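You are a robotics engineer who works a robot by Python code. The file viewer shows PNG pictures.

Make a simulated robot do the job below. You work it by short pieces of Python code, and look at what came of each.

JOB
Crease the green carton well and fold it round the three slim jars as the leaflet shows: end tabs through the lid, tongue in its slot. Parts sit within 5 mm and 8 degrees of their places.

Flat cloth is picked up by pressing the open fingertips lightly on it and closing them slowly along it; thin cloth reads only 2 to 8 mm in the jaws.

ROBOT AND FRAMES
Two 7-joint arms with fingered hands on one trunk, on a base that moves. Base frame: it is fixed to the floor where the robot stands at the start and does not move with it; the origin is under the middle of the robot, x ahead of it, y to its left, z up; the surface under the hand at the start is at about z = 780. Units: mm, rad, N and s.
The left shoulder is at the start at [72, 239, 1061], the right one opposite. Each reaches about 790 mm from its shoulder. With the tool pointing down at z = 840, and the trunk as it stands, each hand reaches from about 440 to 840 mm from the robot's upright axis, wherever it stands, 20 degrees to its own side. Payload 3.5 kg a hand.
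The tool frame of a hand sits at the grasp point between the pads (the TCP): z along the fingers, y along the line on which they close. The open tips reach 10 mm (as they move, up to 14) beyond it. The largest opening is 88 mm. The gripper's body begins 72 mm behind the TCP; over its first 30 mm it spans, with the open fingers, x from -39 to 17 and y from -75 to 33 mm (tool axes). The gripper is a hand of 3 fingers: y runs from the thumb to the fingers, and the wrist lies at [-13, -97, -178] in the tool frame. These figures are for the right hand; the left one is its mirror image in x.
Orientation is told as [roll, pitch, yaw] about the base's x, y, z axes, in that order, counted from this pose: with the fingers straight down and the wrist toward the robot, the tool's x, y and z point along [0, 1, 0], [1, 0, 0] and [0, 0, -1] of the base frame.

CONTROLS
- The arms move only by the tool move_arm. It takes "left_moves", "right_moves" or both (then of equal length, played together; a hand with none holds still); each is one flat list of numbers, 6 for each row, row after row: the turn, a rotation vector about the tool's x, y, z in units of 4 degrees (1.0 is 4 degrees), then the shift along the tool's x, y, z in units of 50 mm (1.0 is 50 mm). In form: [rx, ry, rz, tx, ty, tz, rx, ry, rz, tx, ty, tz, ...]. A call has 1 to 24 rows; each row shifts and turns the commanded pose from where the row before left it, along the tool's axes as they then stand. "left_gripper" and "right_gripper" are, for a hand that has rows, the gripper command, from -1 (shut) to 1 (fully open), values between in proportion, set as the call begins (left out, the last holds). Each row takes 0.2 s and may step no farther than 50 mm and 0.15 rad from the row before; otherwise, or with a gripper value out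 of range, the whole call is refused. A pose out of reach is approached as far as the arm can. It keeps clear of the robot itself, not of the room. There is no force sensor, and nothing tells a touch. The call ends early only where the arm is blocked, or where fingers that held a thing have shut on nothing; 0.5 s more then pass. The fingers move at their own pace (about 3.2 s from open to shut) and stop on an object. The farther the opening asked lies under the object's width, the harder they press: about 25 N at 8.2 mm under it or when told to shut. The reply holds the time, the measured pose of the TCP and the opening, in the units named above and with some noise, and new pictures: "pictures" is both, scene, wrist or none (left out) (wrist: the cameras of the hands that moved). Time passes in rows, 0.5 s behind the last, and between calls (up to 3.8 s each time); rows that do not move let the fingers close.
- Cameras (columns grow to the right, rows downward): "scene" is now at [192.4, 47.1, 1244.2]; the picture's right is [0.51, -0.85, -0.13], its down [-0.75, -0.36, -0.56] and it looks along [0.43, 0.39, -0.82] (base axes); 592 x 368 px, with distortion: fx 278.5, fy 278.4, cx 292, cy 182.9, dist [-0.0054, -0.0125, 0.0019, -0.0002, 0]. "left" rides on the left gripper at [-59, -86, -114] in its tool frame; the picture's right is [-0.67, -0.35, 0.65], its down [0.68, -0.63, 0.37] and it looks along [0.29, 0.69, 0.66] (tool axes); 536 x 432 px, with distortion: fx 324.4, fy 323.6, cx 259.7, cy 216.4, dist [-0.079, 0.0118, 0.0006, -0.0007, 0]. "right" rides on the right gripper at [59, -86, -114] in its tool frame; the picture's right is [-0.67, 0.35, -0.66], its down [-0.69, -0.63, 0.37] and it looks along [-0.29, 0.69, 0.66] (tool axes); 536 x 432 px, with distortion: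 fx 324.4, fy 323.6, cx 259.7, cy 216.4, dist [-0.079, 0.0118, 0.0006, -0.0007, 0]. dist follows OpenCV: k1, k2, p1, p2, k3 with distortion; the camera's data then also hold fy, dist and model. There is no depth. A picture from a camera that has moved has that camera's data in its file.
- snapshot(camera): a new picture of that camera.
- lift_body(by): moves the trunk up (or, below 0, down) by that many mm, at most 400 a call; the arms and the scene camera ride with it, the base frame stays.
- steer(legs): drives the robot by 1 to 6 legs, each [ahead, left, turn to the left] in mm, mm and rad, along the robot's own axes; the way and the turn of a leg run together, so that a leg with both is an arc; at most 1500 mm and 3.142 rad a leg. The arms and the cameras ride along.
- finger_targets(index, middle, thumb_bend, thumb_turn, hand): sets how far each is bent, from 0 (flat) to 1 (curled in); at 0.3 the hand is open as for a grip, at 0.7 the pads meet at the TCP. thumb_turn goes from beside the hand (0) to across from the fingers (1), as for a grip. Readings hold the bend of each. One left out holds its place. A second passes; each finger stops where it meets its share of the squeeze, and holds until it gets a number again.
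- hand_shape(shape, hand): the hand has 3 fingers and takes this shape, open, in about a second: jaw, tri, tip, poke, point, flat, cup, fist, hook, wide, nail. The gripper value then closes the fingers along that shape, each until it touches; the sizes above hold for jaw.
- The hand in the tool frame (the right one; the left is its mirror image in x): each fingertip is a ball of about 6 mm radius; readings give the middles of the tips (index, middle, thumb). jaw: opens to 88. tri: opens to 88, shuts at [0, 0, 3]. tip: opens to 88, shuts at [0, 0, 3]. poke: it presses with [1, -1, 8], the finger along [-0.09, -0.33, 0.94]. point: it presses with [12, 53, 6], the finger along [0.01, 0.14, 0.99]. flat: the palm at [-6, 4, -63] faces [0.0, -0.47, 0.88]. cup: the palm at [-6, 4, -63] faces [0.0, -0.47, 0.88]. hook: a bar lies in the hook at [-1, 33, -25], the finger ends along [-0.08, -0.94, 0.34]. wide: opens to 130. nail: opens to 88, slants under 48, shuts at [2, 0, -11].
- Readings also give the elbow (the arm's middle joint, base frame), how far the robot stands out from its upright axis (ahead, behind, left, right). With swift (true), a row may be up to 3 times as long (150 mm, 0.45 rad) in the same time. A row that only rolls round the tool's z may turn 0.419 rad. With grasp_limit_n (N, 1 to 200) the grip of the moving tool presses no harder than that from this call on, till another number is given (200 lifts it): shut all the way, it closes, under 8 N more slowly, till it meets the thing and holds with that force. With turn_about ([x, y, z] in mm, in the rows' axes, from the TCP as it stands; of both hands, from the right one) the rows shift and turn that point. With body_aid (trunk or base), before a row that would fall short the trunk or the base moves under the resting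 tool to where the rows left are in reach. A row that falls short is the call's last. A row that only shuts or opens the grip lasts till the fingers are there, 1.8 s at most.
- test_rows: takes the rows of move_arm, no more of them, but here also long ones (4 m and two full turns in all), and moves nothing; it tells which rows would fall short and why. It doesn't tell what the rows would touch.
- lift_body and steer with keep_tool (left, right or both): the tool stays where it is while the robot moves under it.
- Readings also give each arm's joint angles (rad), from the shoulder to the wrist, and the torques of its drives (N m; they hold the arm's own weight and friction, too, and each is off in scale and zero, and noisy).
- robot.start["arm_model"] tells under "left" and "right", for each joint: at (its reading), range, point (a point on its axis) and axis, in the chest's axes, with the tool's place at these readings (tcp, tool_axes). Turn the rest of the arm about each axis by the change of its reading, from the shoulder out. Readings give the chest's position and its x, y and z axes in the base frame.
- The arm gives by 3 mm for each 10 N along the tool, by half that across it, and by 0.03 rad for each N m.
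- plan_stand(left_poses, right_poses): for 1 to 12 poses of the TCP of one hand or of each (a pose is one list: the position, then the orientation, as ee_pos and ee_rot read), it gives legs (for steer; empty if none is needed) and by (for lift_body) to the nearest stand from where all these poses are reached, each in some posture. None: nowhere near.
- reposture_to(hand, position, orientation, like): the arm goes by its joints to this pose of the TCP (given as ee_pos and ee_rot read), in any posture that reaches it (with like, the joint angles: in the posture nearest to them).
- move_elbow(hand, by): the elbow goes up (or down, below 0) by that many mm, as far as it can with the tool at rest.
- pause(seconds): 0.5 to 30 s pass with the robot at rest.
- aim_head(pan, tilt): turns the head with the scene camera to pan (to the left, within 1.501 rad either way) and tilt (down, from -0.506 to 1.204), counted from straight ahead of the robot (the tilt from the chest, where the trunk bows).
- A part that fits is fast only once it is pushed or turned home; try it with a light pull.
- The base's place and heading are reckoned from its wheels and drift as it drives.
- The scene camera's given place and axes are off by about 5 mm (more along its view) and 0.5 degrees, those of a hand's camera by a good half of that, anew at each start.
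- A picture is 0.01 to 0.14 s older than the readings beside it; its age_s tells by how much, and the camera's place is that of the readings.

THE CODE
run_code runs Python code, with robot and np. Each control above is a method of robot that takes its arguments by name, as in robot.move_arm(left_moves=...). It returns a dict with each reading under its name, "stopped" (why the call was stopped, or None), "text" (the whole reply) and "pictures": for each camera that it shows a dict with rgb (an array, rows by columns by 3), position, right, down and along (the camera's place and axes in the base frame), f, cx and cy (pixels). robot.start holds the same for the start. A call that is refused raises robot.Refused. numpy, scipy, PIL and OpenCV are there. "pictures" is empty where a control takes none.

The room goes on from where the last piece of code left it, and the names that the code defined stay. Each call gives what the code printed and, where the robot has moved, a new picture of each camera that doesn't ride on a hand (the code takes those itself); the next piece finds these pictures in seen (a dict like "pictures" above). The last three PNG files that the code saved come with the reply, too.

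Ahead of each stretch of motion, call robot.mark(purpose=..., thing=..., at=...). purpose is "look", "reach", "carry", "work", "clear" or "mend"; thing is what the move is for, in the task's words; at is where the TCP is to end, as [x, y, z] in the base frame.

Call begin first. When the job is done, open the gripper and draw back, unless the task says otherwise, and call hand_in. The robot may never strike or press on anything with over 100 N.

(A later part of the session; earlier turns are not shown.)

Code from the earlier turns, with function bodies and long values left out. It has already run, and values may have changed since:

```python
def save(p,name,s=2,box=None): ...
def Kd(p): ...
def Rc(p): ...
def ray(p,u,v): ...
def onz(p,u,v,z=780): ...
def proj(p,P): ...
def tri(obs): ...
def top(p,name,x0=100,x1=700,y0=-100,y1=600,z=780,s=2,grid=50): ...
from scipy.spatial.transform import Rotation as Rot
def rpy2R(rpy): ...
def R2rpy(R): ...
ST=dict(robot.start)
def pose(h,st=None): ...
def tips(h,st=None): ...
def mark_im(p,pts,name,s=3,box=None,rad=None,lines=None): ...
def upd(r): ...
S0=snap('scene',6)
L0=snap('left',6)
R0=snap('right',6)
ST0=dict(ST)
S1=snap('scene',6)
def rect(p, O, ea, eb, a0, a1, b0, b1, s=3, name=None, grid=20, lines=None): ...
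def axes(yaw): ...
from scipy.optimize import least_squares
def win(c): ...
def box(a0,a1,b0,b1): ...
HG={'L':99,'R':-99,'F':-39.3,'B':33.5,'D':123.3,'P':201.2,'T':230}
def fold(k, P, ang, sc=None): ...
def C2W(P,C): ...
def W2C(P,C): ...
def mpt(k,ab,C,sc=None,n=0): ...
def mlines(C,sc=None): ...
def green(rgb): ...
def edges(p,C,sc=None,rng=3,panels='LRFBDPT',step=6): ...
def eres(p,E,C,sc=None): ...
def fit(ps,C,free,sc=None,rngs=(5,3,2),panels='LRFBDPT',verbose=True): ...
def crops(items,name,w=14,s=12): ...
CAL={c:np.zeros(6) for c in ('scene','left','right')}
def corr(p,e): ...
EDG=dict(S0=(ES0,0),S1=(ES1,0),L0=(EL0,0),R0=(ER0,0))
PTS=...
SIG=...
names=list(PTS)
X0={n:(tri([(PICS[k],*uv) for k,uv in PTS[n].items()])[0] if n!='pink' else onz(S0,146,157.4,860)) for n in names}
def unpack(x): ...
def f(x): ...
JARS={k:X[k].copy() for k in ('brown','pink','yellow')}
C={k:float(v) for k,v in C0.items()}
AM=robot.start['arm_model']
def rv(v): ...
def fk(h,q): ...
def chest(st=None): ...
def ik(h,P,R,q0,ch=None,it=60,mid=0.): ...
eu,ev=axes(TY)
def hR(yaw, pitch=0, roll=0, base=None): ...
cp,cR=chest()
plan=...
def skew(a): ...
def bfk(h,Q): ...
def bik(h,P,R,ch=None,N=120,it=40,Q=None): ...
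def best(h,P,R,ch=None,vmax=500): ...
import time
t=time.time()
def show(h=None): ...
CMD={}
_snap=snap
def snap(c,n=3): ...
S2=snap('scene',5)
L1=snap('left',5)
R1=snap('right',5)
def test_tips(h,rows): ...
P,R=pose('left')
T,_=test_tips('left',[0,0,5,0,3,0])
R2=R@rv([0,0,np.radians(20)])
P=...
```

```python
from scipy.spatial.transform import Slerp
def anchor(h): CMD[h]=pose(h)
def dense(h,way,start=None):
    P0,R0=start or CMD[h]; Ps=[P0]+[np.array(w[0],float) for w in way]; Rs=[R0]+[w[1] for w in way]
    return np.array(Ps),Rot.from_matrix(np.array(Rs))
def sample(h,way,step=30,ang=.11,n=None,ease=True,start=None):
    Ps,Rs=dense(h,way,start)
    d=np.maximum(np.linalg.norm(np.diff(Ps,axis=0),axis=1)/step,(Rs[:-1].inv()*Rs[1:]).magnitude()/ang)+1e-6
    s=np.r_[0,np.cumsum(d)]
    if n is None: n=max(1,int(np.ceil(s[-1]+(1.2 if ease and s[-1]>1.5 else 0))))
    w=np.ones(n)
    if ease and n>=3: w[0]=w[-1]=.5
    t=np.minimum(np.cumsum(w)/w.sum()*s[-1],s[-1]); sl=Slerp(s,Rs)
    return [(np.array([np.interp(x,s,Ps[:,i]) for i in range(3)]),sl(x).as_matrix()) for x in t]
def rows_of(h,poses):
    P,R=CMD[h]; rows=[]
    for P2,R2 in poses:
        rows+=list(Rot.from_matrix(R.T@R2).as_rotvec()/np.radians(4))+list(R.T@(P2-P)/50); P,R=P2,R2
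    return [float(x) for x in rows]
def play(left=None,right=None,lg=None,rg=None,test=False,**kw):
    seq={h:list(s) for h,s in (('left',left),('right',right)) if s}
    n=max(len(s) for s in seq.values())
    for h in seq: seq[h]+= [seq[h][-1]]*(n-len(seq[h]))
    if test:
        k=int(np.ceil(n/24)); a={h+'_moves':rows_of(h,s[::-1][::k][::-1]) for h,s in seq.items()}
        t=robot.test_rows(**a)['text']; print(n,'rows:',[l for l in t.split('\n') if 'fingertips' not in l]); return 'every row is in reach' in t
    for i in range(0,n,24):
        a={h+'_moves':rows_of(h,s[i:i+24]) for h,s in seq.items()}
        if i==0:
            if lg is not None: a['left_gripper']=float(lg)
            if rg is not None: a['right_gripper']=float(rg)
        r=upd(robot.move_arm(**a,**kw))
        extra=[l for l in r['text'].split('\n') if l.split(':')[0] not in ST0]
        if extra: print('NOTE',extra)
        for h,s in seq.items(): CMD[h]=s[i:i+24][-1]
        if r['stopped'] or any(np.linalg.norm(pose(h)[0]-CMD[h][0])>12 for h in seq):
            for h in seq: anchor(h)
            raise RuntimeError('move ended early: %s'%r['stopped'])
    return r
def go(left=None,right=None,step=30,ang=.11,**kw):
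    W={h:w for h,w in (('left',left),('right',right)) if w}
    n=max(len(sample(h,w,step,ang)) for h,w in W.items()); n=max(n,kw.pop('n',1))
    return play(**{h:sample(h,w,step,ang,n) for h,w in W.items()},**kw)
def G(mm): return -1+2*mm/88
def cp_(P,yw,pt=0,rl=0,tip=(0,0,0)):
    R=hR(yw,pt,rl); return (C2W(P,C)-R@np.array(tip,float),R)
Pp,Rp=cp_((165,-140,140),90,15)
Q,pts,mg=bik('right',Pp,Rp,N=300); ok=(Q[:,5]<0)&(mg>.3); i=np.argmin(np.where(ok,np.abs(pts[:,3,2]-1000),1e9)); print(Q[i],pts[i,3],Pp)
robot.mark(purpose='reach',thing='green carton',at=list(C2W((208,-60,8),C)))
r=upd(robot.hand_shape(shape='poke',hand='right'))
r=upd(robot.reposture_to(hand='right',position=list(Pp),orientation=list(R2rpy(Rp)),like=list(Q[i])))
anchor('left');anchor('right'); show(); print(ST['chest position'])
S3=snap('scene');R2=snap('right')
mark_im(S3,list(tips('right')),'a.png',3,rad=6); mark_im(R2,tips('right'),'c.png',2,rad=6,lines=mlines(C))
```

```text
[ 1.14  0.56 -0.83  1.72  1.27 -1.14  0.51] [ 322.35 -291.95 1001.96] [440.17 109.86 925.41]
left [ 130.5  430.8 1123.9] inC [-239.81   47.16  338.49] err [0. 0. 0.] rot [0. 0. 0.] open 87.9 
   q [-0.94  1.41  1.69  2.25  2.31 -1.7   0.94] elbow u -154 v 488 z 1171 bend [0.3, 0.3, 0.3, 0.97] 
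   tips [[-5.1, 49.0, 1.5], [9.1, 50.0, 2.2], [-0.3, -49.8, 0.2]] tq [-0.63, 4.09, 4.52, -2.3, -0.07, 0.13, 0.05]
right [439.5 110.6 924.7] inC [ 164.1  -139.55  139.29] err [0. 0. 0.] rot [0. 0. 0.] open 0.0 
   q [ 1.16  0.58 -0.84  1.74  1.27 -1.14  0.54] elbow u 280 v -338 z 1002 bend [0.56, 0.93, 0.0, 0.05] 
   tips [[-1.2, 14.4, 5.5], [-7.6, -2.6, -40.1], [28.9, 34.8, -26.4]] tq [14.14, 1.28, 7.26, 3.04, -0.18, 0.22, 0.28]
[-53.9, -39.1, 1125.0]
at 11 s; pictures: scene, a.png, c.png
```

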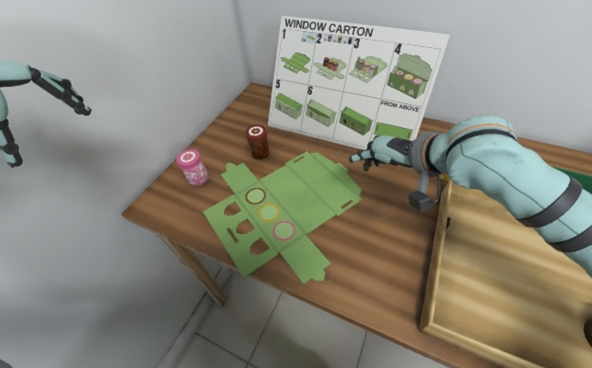

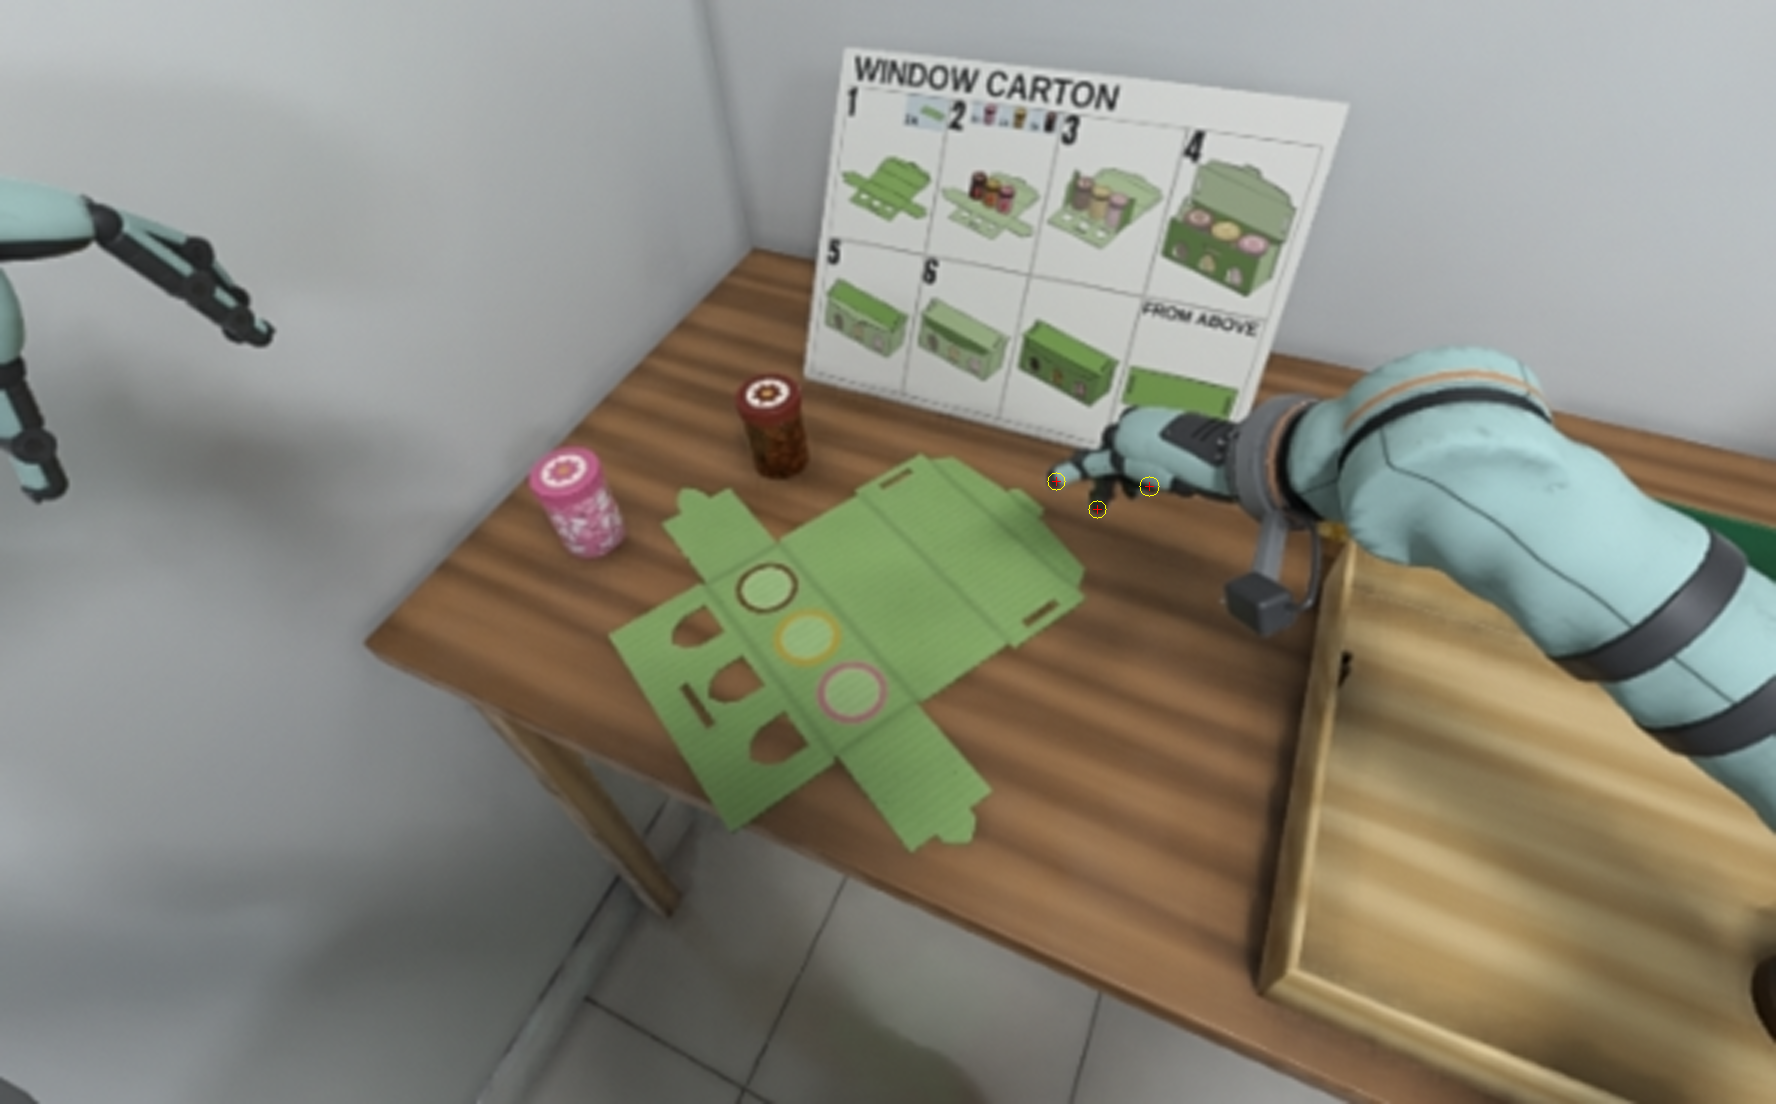

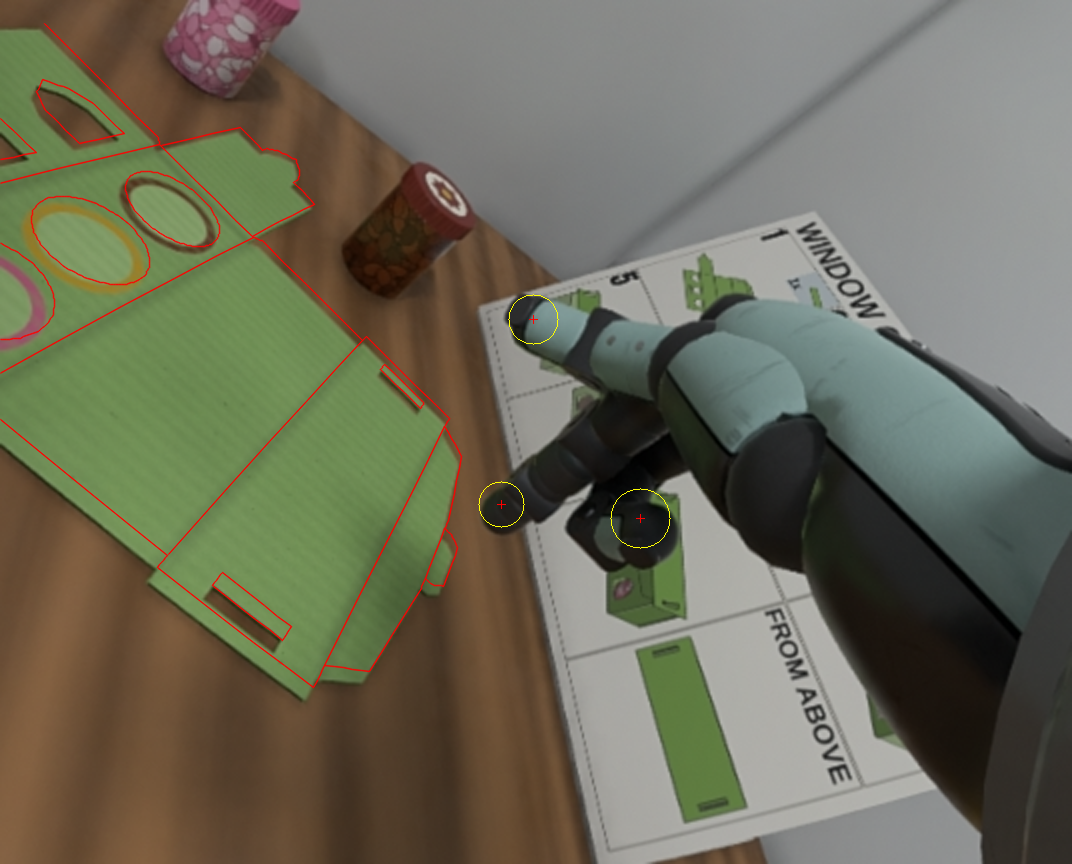

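```python
R2b=snap('right'); print(R2['raw'],R2b['raw'],R2['age_s'],R2b['age_s'])
mark_im(R2b,tips('right'),'c.png',2,rad=6,lines=mlines(C))
for p in (R2,R2b,R1,L1,S2,S3): fit([p],C,['x','y','z','yaw'],rngs=(10,6,3,2))
```

```text
{'position': array([ 346. ,   25.9, 1013.4]), 'right': array([ 0.68, -0.08,  0.73]), 'down': array([ 0.45, -0.73, -0.51]), 'along': array([ 0.57,  0.68, -0.46])} {'position': array([ 346. ,   25.9, 1013.4]), 'right': array([ 0.68, -0.08,  0.73]), 'down': array([ 0.45, -0.73, -0.51]), 'along': array([ 0.57,  0.68, -0.46])} 0.022 0.022
fit {'x': 335.87, 'y': 295.53, 'z': 783.4, 'yaw': np.float64(-21.53)} n [{'L': 34, 'R': 0, 'F': 29, 'B': 22, 'D': 35, 'P': 20, 'T': 3}] rms [0.29]
fit {'x': 335.87, 'y': 295.53, 'z': 783.41, 'yaw': np.float64(-21.54)} n [{'L': 34, 'R': 0, 'F': 29, 'B': 22, 'D': 36, 'P': 20, 'T': 3}] rms [0.29]
fit {'x': 337.22, 'y': 298.8, 'z': 784.32, 'yaw': np.float64(-21.27)} n [{'L': 0, 'R': 4, 'F': 0, 'B': 17, 'D': 40, 'P': 20, 'T': 3}] rms [0.18]
fit {'x': 338.52, 'y': 297.85, 'z': 784.24, 'yaw': np.float64(-21.41)} n [{'L': 34, 'R': 0, 'F': 84, 'B': 24, 'D': 40, 'P': 20, 'T': 3}] rms [0.22]
fit {'x': 338.1, 'y': 299.08, 'z': 784.23, 'yaw': np.float64(-21.38)} n [{'L': 34, 'R': 32, 'F': 103, 'B': 24, 'D': 20, 'P': 20, 'T': 3}] rms [0.13]
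fit {'x': 338.11, 'y': 299.16, 'z': 784.18, 'yaw': np.float64(-21.37)} n [{'L': 34, 'R': 32, 'F': 104, 'B': 24, 'D': 16, 'P': 20, 'T': 3}] rms [0.14]
at 11 s; pictures: c.png
```

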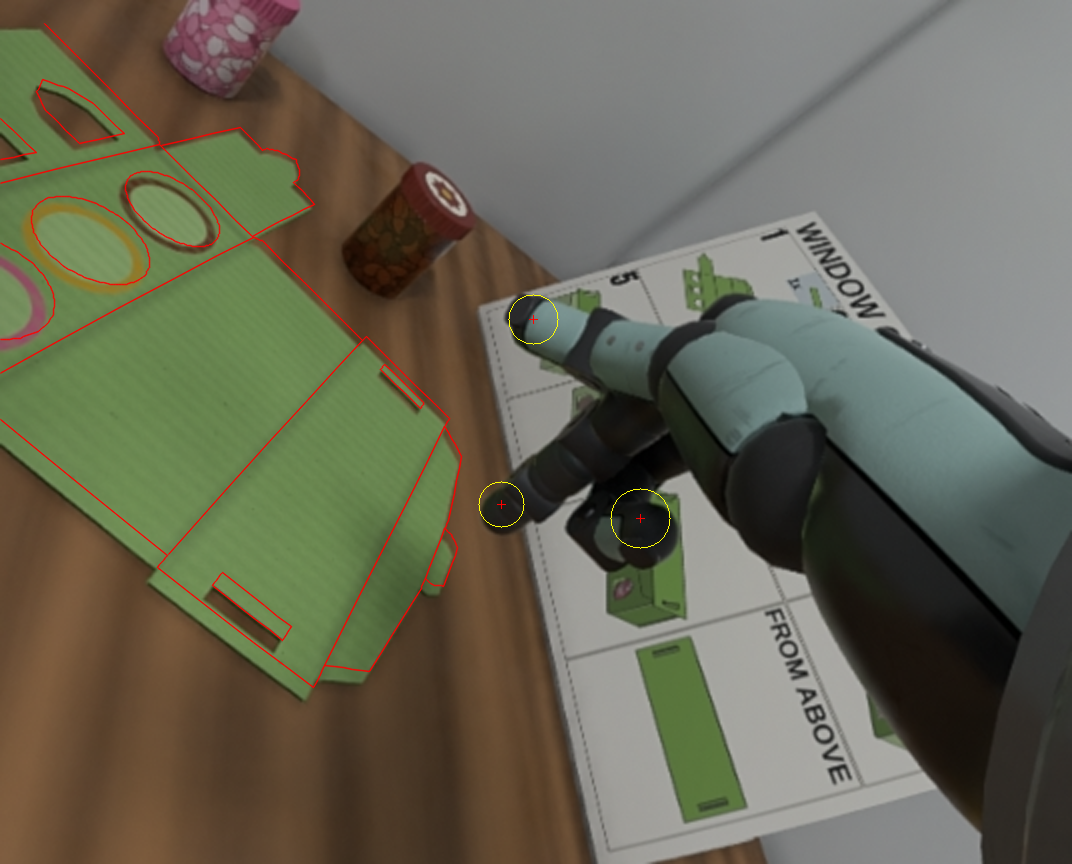

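```python
C.update(x=338,y=298.5,z=783,yaw=np.radians(-21.4))
robot.mark(purpose='reach',thing='tongue of the green carton',at=list(C2W((225,0,10),C)))
r=upd(robot.hand_shape(shape='nail',hand='left')); show()
wl=[cp_((0,20,170),10,0),cp_((215,0,55),0,-8)]; wr=[cp_((205,-72,45),90,15,tip=(0,5,5))]
if go(wl,wr,step=35,test=True):
    go(wl,wr,step=35,lg=G(38)); show()
    S4=snap('scene');R3=snap('right');L2=snap('left')
    mark_im(L2,list(tips('left'))+list(tips('right')),'b.png',2,rad=6,lines=mlines(C)); mark_im(R3,list(tips('left'))+list(tips('right')),'c.png',2,rad=6,lines=mlines(C))
```

```text
left [ 130.5  430.9 1123.9] inC [-241.5    47.56  340.9 ] err [0.  0.1 0. ] rot [0. 0. 0.] open 88.4 
   q [-0.94  1.41  1.69  2.25  2.31 -1.7   0.94] elbow u -154 v 488 z 1171 bend [0.31, 0.92, 0.3, 0.97] 
   tips [[-0.6, 49.4, 2.3], [8.3, -2.7, -37.7], [-0.3, -49.8, 0.2]] tq [-0.65, 4.33, 4.54, -2.2, -0.08, 0.13, 0.08]
right [439.5 110.7 924.5] inC [ 163.03 -137.82  141.5 ] err [ 0.   0.1 -0.2] rot [0. 0. 0.] open 0.0 
   q [ 1.16  0.58 -0.84  1.74  1.27 -1.14  0.54] elbow u 280 v -338 z 1002 bend [0.56, 0.93, 0.0, 0.05] 
   tips [[-1.2, 14.4, 5.5], [-7.6, -2.6, -40.1], [28.9, 34.8, -26.4]] tq [14.26, 1.94, 7.27, 3.63, -0.11, 0.22, 0.18]
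17 rows: ['every row is in reach']
NOTE ["left joints allow a turn about the tool's z of: [0.698, -1.571]", "right joints allow a turn about the tool's z of: [1.745, -0.873]"]
left [537.5 218.2 838.4] inC [215.05  -1.97  55.4 ] err [-0.68 -1.85  0.4 ] rot [-0.19  0.28  0.24] open 39.5 
   q [ 1.19  0.56 -0.74  1.09  1.42 -1.37  0.4 ] elbow u 244 v 308 z 1018 bend [0.6, 0.93, 0.4, 1.0] 
   tips [[-1.3, 24.8, -11.2], [7.2, -3.1, -38.7], [-0.5, -25.4, -12.2]] tq [15.45, 4.92, 4.59, 2.18, 0.06, 0.14, 0.07]
right [501.4 149.6 831.8] inC [206.46 -79.01  48.8 ] err [ 1.04 -1.36  0.26] rot [0.41 0.38 0.23] open 0.0 
   q [ 1.15  0.35 -0.88  1.22  1.28 -0.84  0.09] elbow u 276 v -275 z 982 bend [0.56, 0.93, 0.0, 0.05] 
   tips [[-1.2, 14.4, 5.5], [-7.6, -2.6, -40.1], [28.9, 34.8, -26.4]] tq [15.99, 1.15, 6.34, 3.78, 0.01, 0.28, 0.19]
at 18 s; pictures: scene, b.png, c.png
```

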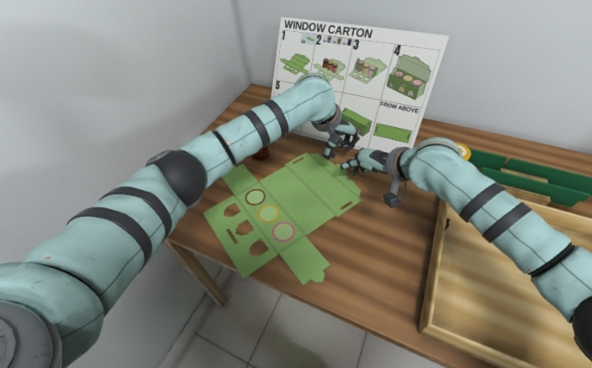

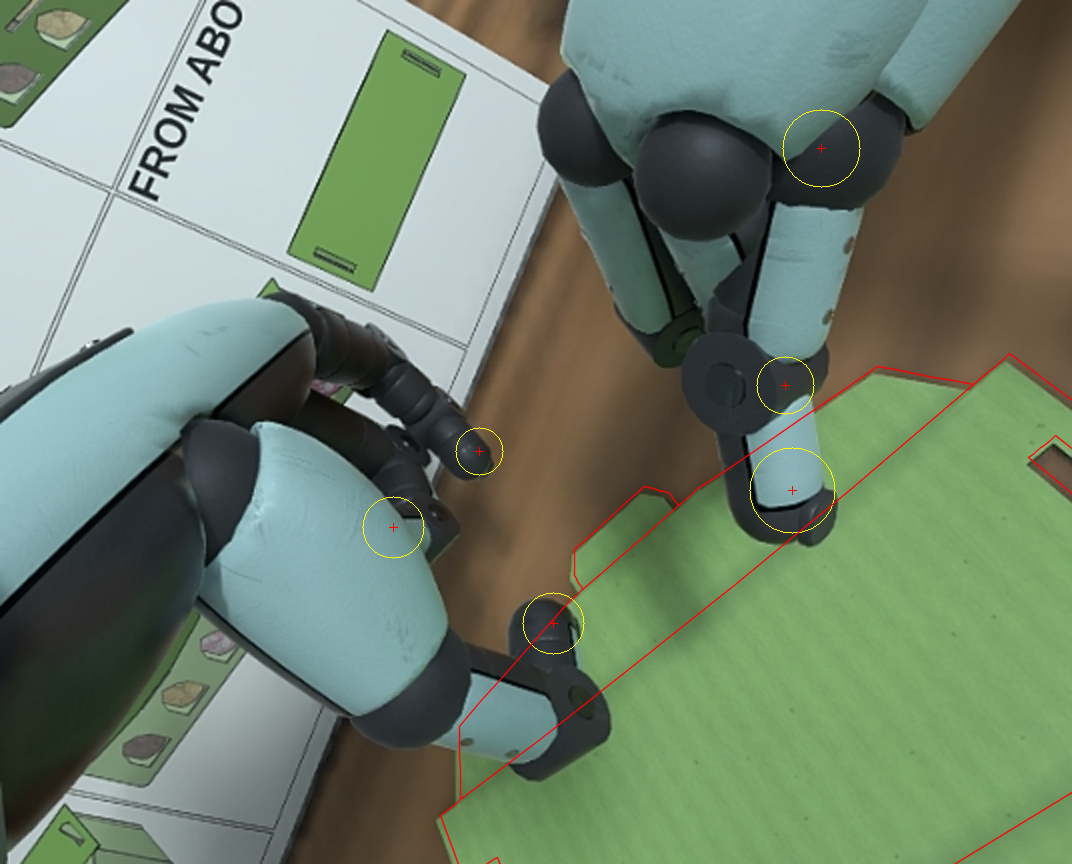

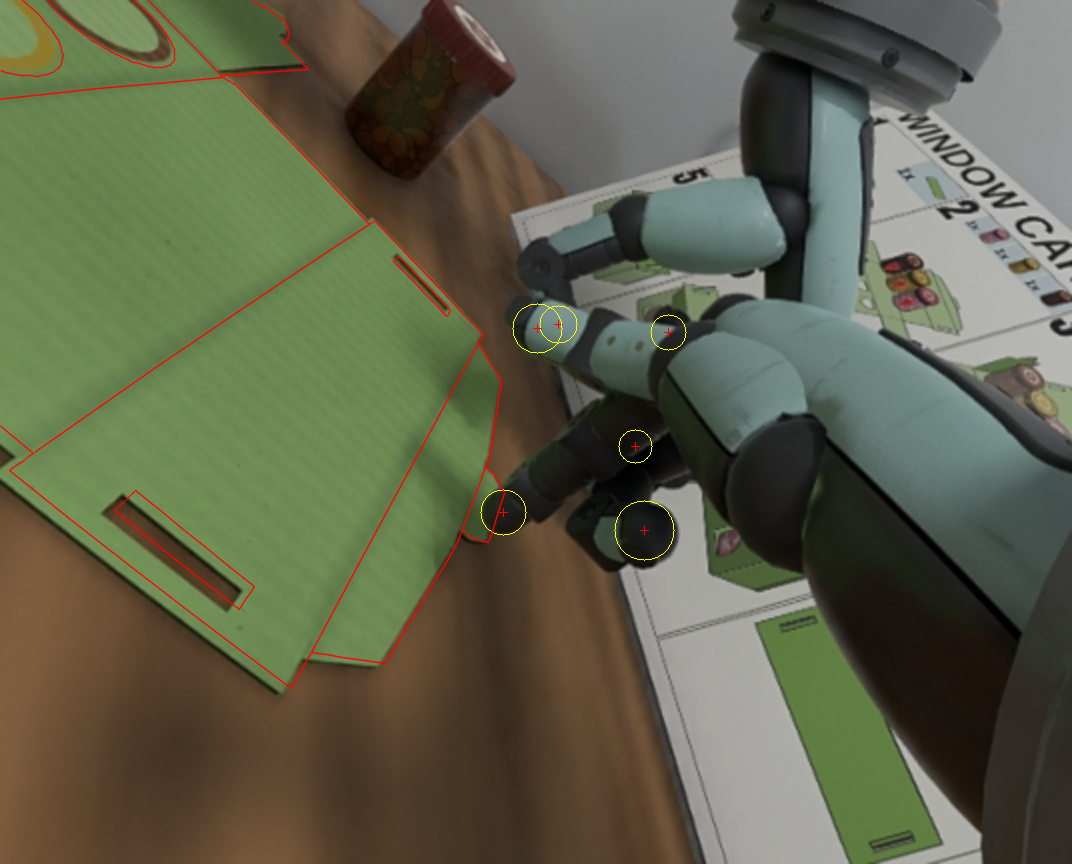

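```python
for p in (L0,R0): p['st']=ST0
for n,p in dict(L0=L0,L1=L1,L2=L2,R0=R0,R1=R1,R2=R2,R3=R3).items():
    P,R=pose(p['cam'],p['st']); raw=p.get('raw',p)
    print(n,R.T@(raw['position']-P),np.degrees(Rot.from_matrix(R.T@Rc(raw).T).as_rotvec()))
crops([(L2,237,228),(L2,272,318),(L2,388,250),(R3,251,256),(R3,322,265),(L0,243,203),(L0,228,220),(R0,270,203),(R0,286,220),(R3,268,162)],'a.png',36,4)
```

```text
L0 [ -58.34  -85.04 -114.58] [ -41.3   -46.99 -130.89]
L1 [ -59.03  -84.34 -114.21] [ -41.54  -46.79 -130.86]
L2 [ -56.41  -85.91 -113.94] [ -41.85  -46.91 -130.67]
R0 [  58.3   -84.17 -114.37] [-41.79  46.73 130.72]
R1 [  57.73  -83.94 -113.07] [-41.62  46.87 130.82]
R2 [  55.99  -86.29 -114.9 ] [-41.55  46.8  130.9 ]
R3 [  58.24  -84.75 -114.61] [-41.82  46.61 130.67]
at 18 s; pictures: a.png
```

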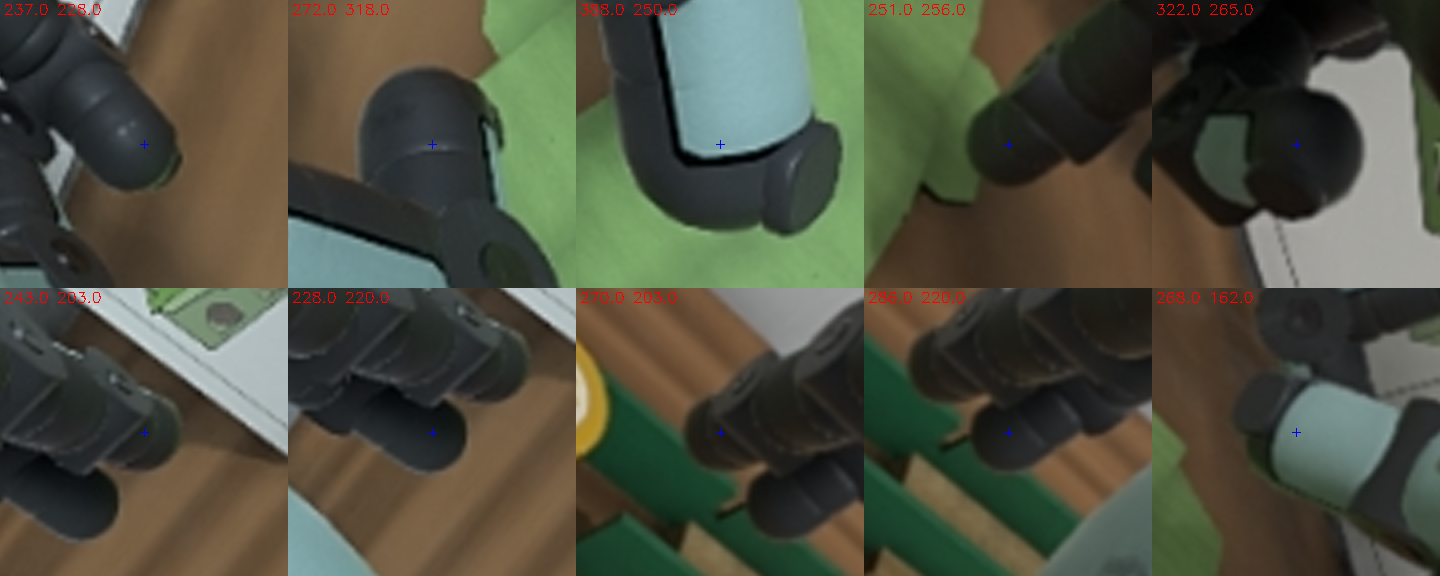

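```python
def cmd_pose(h,N=10,L=120):
    rs=np.random.RandomState(1); A=[];B=[]; ft=np.array(ST[h+'_fingertips'])
    for i in range(N):
        d=rs.uniform(-L,L,3)
        for sg in (1,-1):
            T,_=test_tips(h,np.r_[0,0,0,sg*d/50])
            if T is not None: A.append(ft+sg*d); B.append(T)
    A=np.vstack(A);B=np.vstack(B); R=Rot.align_vectors(B-B.mean(0),A-A.mean(0))[0].as_matrix(); P=B.mean(0)-R@A.mean(0)
    return P,R,np.std(B-A@R.T-P),len(A)
t=time.time()
for h,p in (('left',L2),('right',R3)):
    P,R,sd,n=cmd_pose(h); print(h,P,sd,n,'vs CMD',P-CMD[h][0],np.degrees(Rot.from_matrix(R@CMD[h][1].T).as_rotvec()),'vs read',P-pose(h)[0],np.degrees(Rot.from_matrix(R@pose(h)[1].T).as_rotvec()),'cam',R.T@(p['raw']['position']-P),np.degrees(Rot.from_matrix(R.T@Rc(p['raw']).T).as_rotvec()))
print(time.time()-t)
```

```text
left [536.79 219.36 838.88] 0.42746430618368686 60 vs CMD [-1.39 -0.69  0.88] [-0.    0.08  0.15] vs read [-0.71  1.16  0.48] [ 0.19 -0.2  -0.09] cam [ -56.79  -84.49 -114.05] [ -41.54  -46.88 -130.88]
right [500.44 150.32 831.66] 0.35802672868688407 60 vs CMD [ 0.08 -0.65  0.12] [0.23 0.12 0.11] vs read [-0.96  0.72 -0.14] [-0.18 -0.25 -0.12] cam [  56.38  -85.21 -115.05] [-41.48  46.86 130.8 ]
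3.2744412422180176
at 18 s; pictures: scene
```

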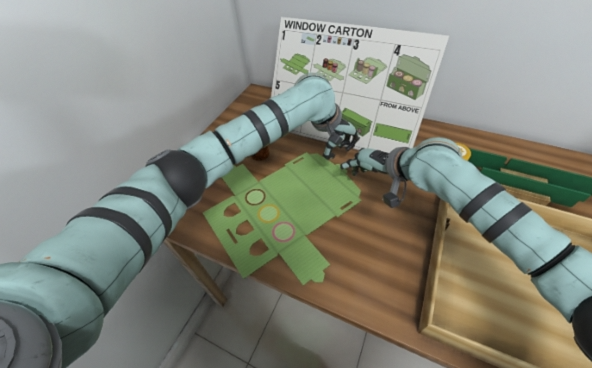

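```python
MT={'left':(np.array([-56.6,-84.8,-114.5]),rv(np.radians([-41.51,-46.87,-130.84]))),'right':(np.array([56.6,-84.8,-114.5]),rv(np.radians([-41.51,46.87,130.84])))}
def campose(p):
    raw=p.get('raw',p); t,M=MT[p['cam']]; U,_,Vt=np.linalg.svd(Rc(raw).T@M.T); R=U@Vt; return np.array(raw['position'])-R@t,R
def ctips(p): P,R=campose(p); return P+np.array(p['st'][p['cam']+'_fingertips'])@R.T
def anchor(h): CMD[h]=cmd_pose(h)[:2]
anchor('left');anchor('right')
PICS=dict(S0=S0,S1=S1,L0=L0,R0=R0,S2=S2,L1=L1,R1=R1,R2=R2,R3=R3,L2=L2)
for n in ('S2','L1','R1','R2','R3','L2'):
    c,(E,)=fit([PICS[n]],C,['x','y','z','yaw'],rngs=(10,6,3,2)); EDG[n]=(E,1)
TIP=[('L0',L0,0,(242.3,203)),('L0',L0,1,(227,220.3)),('R0',R0,0,(271,203)),('R0',R0,1,(286.5,220.3)),('S0',L0,0,(128.3,74)),('S0',R0,0,(509.3,75.5)),
('L2',L2,0,(234.3,229)),('L2',L2,2,(270.8,315.3)),('L2',R3,0,(386,250.5)),('R3',R3,0,(251.5,255.8)),('R3',R3,1,(322.8,266.8))]
pn=list(PICS)
def unpack(x):
    cal={c:x[6*i:6*i+6] for i,c in enumerate(CAL)}; j=18
    pe={n:x[j+6*i:j+6*i+6] for i,n in enumerate(pn)}; j+=6*len(pn)
    X={n:X0[n]+x[j+3*i:j+3*i+3] for i,n in enumerate(names)}; j+=3*len(names)
    Ca=dict(x=337+x[j],y=297+x[j+1],z=781+x[j+2],yaw=np.radians(-21+x[j+3]))
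    Cb=dict(x=Ca['x']+x[j+5],y=Ca['y']+x[j+6],z=Ca['z'],yaw=Ca['yaw']+np.radians(x[j+7]))
    return cal,pe,X,(Ca,Cb),.99+x[j+4]*.01,x[j+5:j+8]
def f(x):
    cal,pe,X,Cs_,sc,fo=unpack(x); P={n:corr(PICS[n],cal[PICS[n]['cam']]+pe[n]) for n in pn}
    r=[cal[c]/SIG[c] for c in cal]+[pe[n]/np.array([.3,.3,.3,.05,.05,.05]) for n in pn]
    r+=[eres(P[n],EDG[n][0],Cs_[EDG[n][1]],sc)/(1.2 if n in('R3','L2') else .6) for n in EDG]
    for n in names:
        for k,uv in PTS[n].items(): r.append((proj(P[k],X[n])[0]-uv)/.35)
    r.append([(Cs_[0]['z']-781)/6,(X['pink'][2]-X['brown'][2])/.2,(X['yellow'][2]-X['brown'][2])/.2,(X['lbl'][2]-X['lbr'][2])/.3,(X['ltl'][2]-X['ltr'][2])/.3])
    r.append(fo/[3,3,.5])
    for n,src,i,uv in TIP: r.append((proj(P[n],ctips(src)[i])[0]-uv)/1.)
    return np.concatenate(r)
s=least_squares(f,np.zeros(18+6*len(pn)+3*len(names)+8),loss='soft_l1',f_scale=2)
cal,pe,X,Cs_,sc,fo=unpack(s.x); cov=np.sqrt(np.diag(np.linalg.inv(s.jac.T@s.jac)))
print(s.cost,cal,pe,X,Cs_,sc,fo,cov[:18],cov[-8:],s.fun[-22:],sep='\n')
```

```text
fit {'x': 338.1, 'y': 299.08, 'z': 784.23, 'yaw': np.float64(-21.38)} n [{'L': 34, 'R': 32, 'F': 103, 'B': 24, 'D': 20, 'P': 20, 'T': 3}] rms [0.13]
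fit {'x': 338.52, 'y': 297.85, 'z': 784.24, 'yaw': np.float64(-21.41)} n [{'L': 34, 'R': 0, 'F': 84, 'B': 24, 'D': 40, 'P': 20, 'T': 3}] rms [0.22]
fit {'x': 337.22, 'y': 298.8, 'z': 784.32, 'yaw': np.float64(-21.27)} n [{'L': 0, 'R': 4, 'F': 0, 'B': 17, 'D': 40, 'P': 20, 'T': 3}] rms [0.18]
fit {'x': 335.87, 'y': 295.53, 'z': 783.4, 'yaw': np.float64(-21.53)} n [{'L': 34, 'R': 0, 'F': 29, 'B': 22, 'D': 35, 'P': 20, 'T': 3}] rms [0.29]
fit {'x': 334.46, 'y': 296.12, 'z': 785.39, 'yaw': np.float64(-21.63)} n [{'L': 17, 'R': 0, 'F': 0, 'B': 12, 'D': 36, 'P': 20, 'T': 2}] rms [0.29]
fit {'x': 337.83, 'y': 300.59, 'z': 783.61, 'yaw': np.float64(-21.39)} n [{'L': 0, 'R': 0, 'F': 0, 'B': 0, 'D': 6, 'P': 7, 'T': 3}] rms [0.48]
216.67079904581368
{'scene': array([-1.02, -5.68,  3.56,  0.22,  0.37,  0.35]), 'left': array([ 4.96,  0.04,  3.87, -0.39,  0.  ,  0.07]), 'right': array([-0.82, -0.21,  1.97, -0.27,  0.2 , -0.17])}
{'S0': array([ 0.04, -0.1 , -0.21,  0.03,  0.02,  0.01]), 'S1': array([-0.04,  0.06,  0.17, -0.02, -0.02,  0.  ]), 'L0': array([-0.02,  0.02,  0.38, -0.03, -0.01,  0.03]), 'R0': array([-0.21,  0.24, -0.06, -0.01,  0.02, -0.01]), 'S2': array([-0.01,  0.01,  0.05, -0.01,  0.  , -0.01]), 'L1': array([ 0.1 ,  0.49,  0.01, -0.02,  0.  , -0.  ]), 'R1': array([ 0.07,  0.14, -0.11, -0.03,  0.01,  0.  ]), 'R2': array([ 0.37, -1.11,  0.06,  0.07, -0.  ,  0.02]), 'R3': array([-0.21,  0.17,  0.13, -0.03, -0.02, -0.01]), 'L2': array([-0.02, -0.53, -0.36,  0.04,  0.01, -0.02])}
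{'brown': array([485.75, 438.89, 862.43]), 'pink': array([327.36, 525.28, 862.43]), 'yellow': array([663.41, -14.76, 862.43]), 'lbr': array([653.46,  77.06, 784.95]), 'lbl': array([591.72, 491.47, 784.99]), 'ltl': array([ 738.1 ,  511.96, 1045.71]), 'ltr': array([ 798.69,   98.59, 1045.69])}
({'x': np.float64(336.88961310546284), 'y': np.float64(299.07279717153324), 'z': np.float64(783.0257601456913), 'yaw': np.float64(-0.3673568694952813)}, {'x': np.float64(336.9653504301819), 'y': np.float64(297.3339710874088), 'z': np.float64(783.0257601456913), 'yaw': np.float64(-0.37047523106633184)})
0.9706374075213783
[ 0.08 -1.74 -0.18]
[0.83 0.74 0.63 0.07 0.08 0.07 0.43 0.47 0.66 0.08 0.07 0.07 0.41 0.47 0.62 0.09 0.07 0.06]
[0.51 0.4  0.5  0.08 0.1  0.38 0.37 0.06]
[ -0.85  -0.65  -1.47  -1.25  -1.62   0.66  -2.22   0.57  -1.57  -0.69   0.91  -0.78  -0.66   0.31  -1.2    2.18   2.57 -54.74  -1.4    0.86  -1.11  -0.63]
at 18 s; pictures: scene
```

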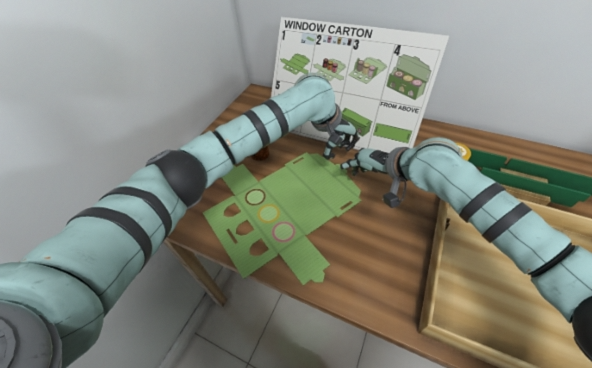

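```python
TIP[8]=('L2',R3,2,(386,250.5))
s=least_squares(f,s.x,loss='soft_l1',f_scale=2)
cal,pe,X,Cs_,sc,fo=unpack(s.x); cov=np.sqrt(np.diag(np.linalg.inv(s.jac.T@s.jac)))
print(s.cost,cal,pe,X,Cs_,sc,fo,cov[-8:],s.fun[-22:],sep='\n')
CAL.update({c:cal[c].copy() for c in cal}); SC=float(sc); C={k:float(v) for k,v in Cs_[1].items()}
JARS={k:C2W(W2C(X[k],Cs_[0]),Cs_[1]) for k in JARS}; XW={k:C2W(W2C(X[k],Cs_[0]),Cs_[1]) for k in X}
print({k:round(v*SC,1) for k,v in HG.items()},242.5*SC,JARS)
L2=corr(L2,CAL['left']);R3=corr(R3,CAL['right'])
T=list(ctips(L2))+list(ctips(R3))
mark_im(L2,T,'b.png',2,rad=6,lines=mlines(C)); mark_im(R3,T,'c.png',2,rad=6,lines=mlines(C)); save(R3,'a.png',8,(40,230,200,360))
```

```text
113.38853815588294
{'scene': array([-1.06, -5.6 ,  3.61,  0.22,  0.36,  0.35]), 'left': array([ 5.26,  0.31,  3.76, -0.38, -0.05,  0.08]), 'right': array([-0.88, -0.25,  2.07, -0.27,  0.18, -0.17])}
{'S0': array([ 0.05, -0.12, -0.2 ,  0.03,  0.02,  0.01]), 'S1': array([-0.03,  0.07,  0.16, -0.02, -0.01,  0.  ]), 'L0': array([-0.05, -0.03,  0.39, -0.02, -0.  ,  0.03]), 'R0': array([-0.18,  0.26, -0.07, -0.01,  0.02, -0.01]), 'S2': array([-0.03,  0.02,  0.04, -0.01, -0.  , -0.01]), 'L1': array([ 0.11,  0.52, -0.  , -0.02,  0.01, -0.01]), 'R1': array([ 0.06,  0.15, -0.13, -0.03,  0.  ,  0.  ]), 'R2': array([ 0.35, -1.17,  0.07,  0.07,  0.  ,  0.02]), 'R3': array([-0.22,  0.15,  0.14, -0.03, -0.02, -0.01]), 'L2': array([ 0.  , -0.44, -0.35,  0.04, -0.01, -0.02])}
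{'brown': array([485.7 , 439.02, 862.37]), 'pink': array([327.29, 525.4 , 862.37]), 'yellow': array([663.37, -14.62, 862.37]), 'lbr': array([653.45,  77.2 , 784.86]), 'lbl': array([591.76, 491.68, 784.9 ]), 'ltl': array([ 737.9 ,  511.99, 1045.86]), 'ltr': array([ 797.91,   98.64, 1045.84])}
({'x': np.float64(336.86431687661826), 'y': np.float64(299.2111515842695), 'z': np.float64(782.8825589420733), 'yaw': np.float64(-0.3672474152505588)}, {'x': np.float64(336.82044452335106), 'y': np.float64(297.536831785946), 'z': np.float64(782.8825589420733), 'yaw': np.float64(-0.3703419735006503)})
0.9707835917941209
[-0.04 -1.67 -0.18]
[0.51 0.39 0.48 0.08 0.1  0.38 0.37 0.06]
[-1.09 -0.96 -1.69 -1.56 -1.47  0.7  -2.06  0.62 -1.52 -0.74  1.06 -0.87 -0.95 -0.38 -1.69  1.21  3.72  0.09 -1.15  1.06 -0.75 -0.39]
{'L': 96.1, 'R': -96.1, 'F': -38.2, 'B': 32.5, 'D': 119.7, 'P': 195.3, 'T': 223.3} 235.41502101007433 {'brown': array([486.09, 436.88, 862.37]), 'pink': array([327.95, 523.75, 862.37]), 'yellow': array([662.36, -17.31, 862.37])}
at 18 s; pictures: b.png, c.png, a.png
```

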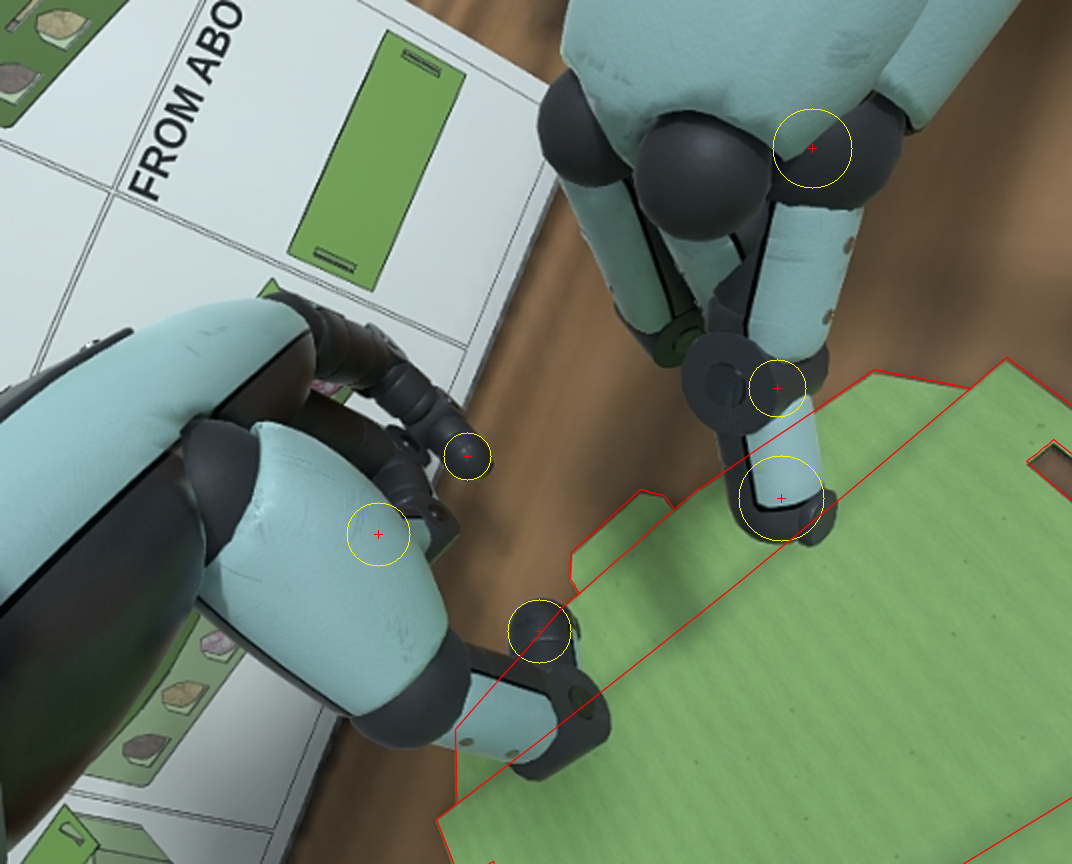

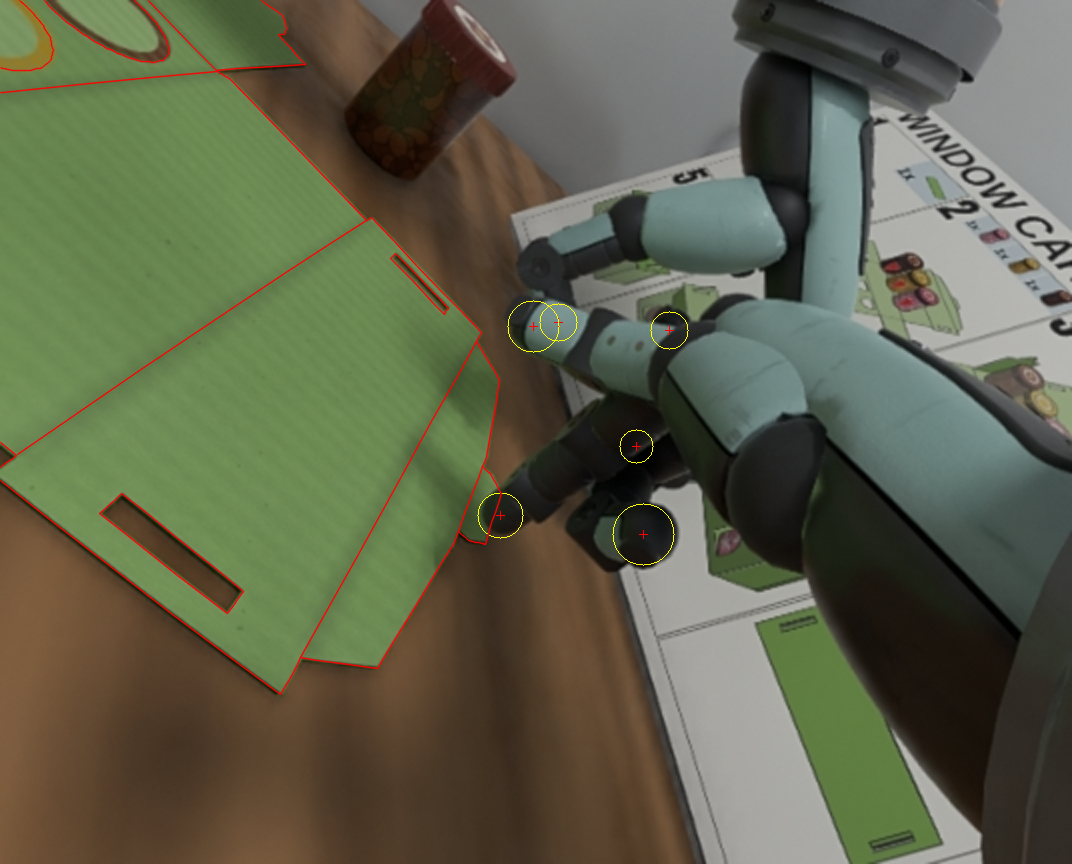

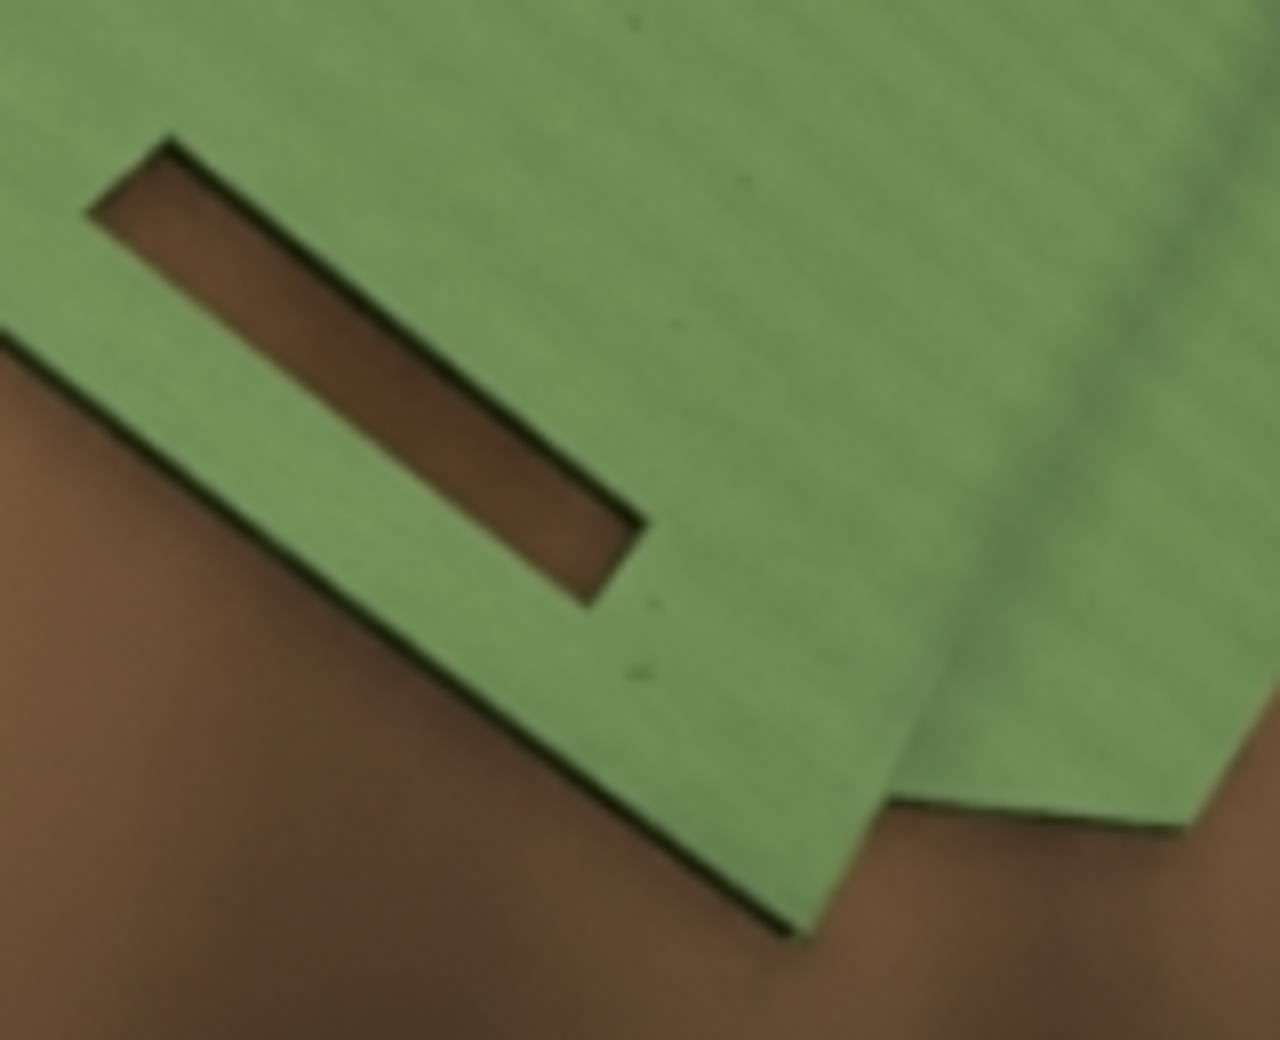

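```python
print('tray corner',tri([(corr(S0,CAL['scene']),1435/3,489/3),(corr(R0,CAL['right']),400/2,467/2),(corr(R1,CAL['right']),472/2,515/2)]))
PIC={}
def look(cams='lr',lines=True,n=2):
    for c,nm in (('l','left'),('r','right'),('s','scene')): PIC[c]=snap(nm,n)
    T=[]
    for c,h in (('l','left'),('r','right')):
        P,R=campose(PIC[c]); t=ctips(PIC[c]); T+=list(t); e=np.array(ST[h+'_elbow'])
        print(h,'tcp',W2C(P,C),'err',W2C(P,C)-W2C(CMD[h][0],C),'rot',np.degrees(Rot.from_matrix(R@CMD[h][1].T).as_rotvec()),'tips',W2C(t,C).round(1).tolist(),'\n    ft',ST[h+'_fingertips'],'op',ST[h+'_opening'],'tq',ST[h+'_joint torques'],'\n    q',np.array(ST[h+'_joint angles']),'elb %.0f %.0f %.0f'%(e@eu,e@ev,e[2]))
    draw(cams,lines)
def draw(cams='lr',lines=True):
    for c in cams: mark_im(PIC[c],[],'v_%s.png'%c,2 if c!='s' else 4,lines=mlines(C) if lines else None,box=(170,90,430,300) if c=='s' else None)
TR=np.array([-1.2,14.4,5.5]); TL=np.array([-1.3,24.8,-11.2])
robot.mark(purpose='reach',thing='tongue of the green carton',at=list(cp_((244,0,5),0,-10,tip=TL)[0]))
go([cp_((244,0,14),0,-10,tip=TL)],[cp_((207,-62,12),90,20,tip=TR)],step=15)
go([cp_((244,0,4.5),0,-10,tip=TL)],[cp_((207,-62,3),90,20,tip=TR)],step=4)
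look(lines=False)
```

```text
tray corner (array([604.6 , -30.54, 818.17]), [np.float64(0.4327362338092187), np.float64(0.9270028194306599), np.float64(1.3004422190705904)])
NOTE ["left joints allow a turn about the tool's z of: [0.349, -1.396]", "right joints allow a turn about the tool's z of: [1.396, -0.873]"]
NOTE ["left joints allow a turn about the tool's z of: [0.349, -1.396]", "right joints allow a turn about the tool's z of: [1.396, -0.698]"]
left tcp [217.4   -0.32  -2.16] err [-0.24 -1.62  0.07] rot [-0.02 -0.16 -0.03] tips [[243.7, -1.6, 4.6], [221.0, 6.9, 36.5], [194.5, -0.8, 14.2]] 
    ft [[-1.3, 24.8, -11.2], [7.2, -3.1, -38.7], [-0.5, -25.4, -12.2]] op 39.5 tq [15.15, 4.72, 4.04, 2.33, 0.12, 0.16, 0.04] 
    q [ 1.17  0.47 -0.76  0.91  1.36 -1.25  0.27] elb 244 287 1001
right tcp [204.43 -77.05   2.99] err [-1.37  0.36 -0.25] rot [-0.24  0.03  0.08] tips [[206.3, -62.6, 1.1], [212.0, -93.1, 39.9], [175.8, -53.4, 39.7]] 
    ft [[-1.9, 12.9, 6.7], [-7.6, -2.6, -40.1], [28.6, 34.7, -26.6]] op 0.0 tq [14.33, 0.6, 5.07, 4.52, -0.05, 0.11, 0.26] 
    q [ 1.05  0.31 -0.88  1.14  1.26 -0.65 -0.11] elb 258 -274 954
at 21 s; pictures: scene, v_l.png, v_r.png
```

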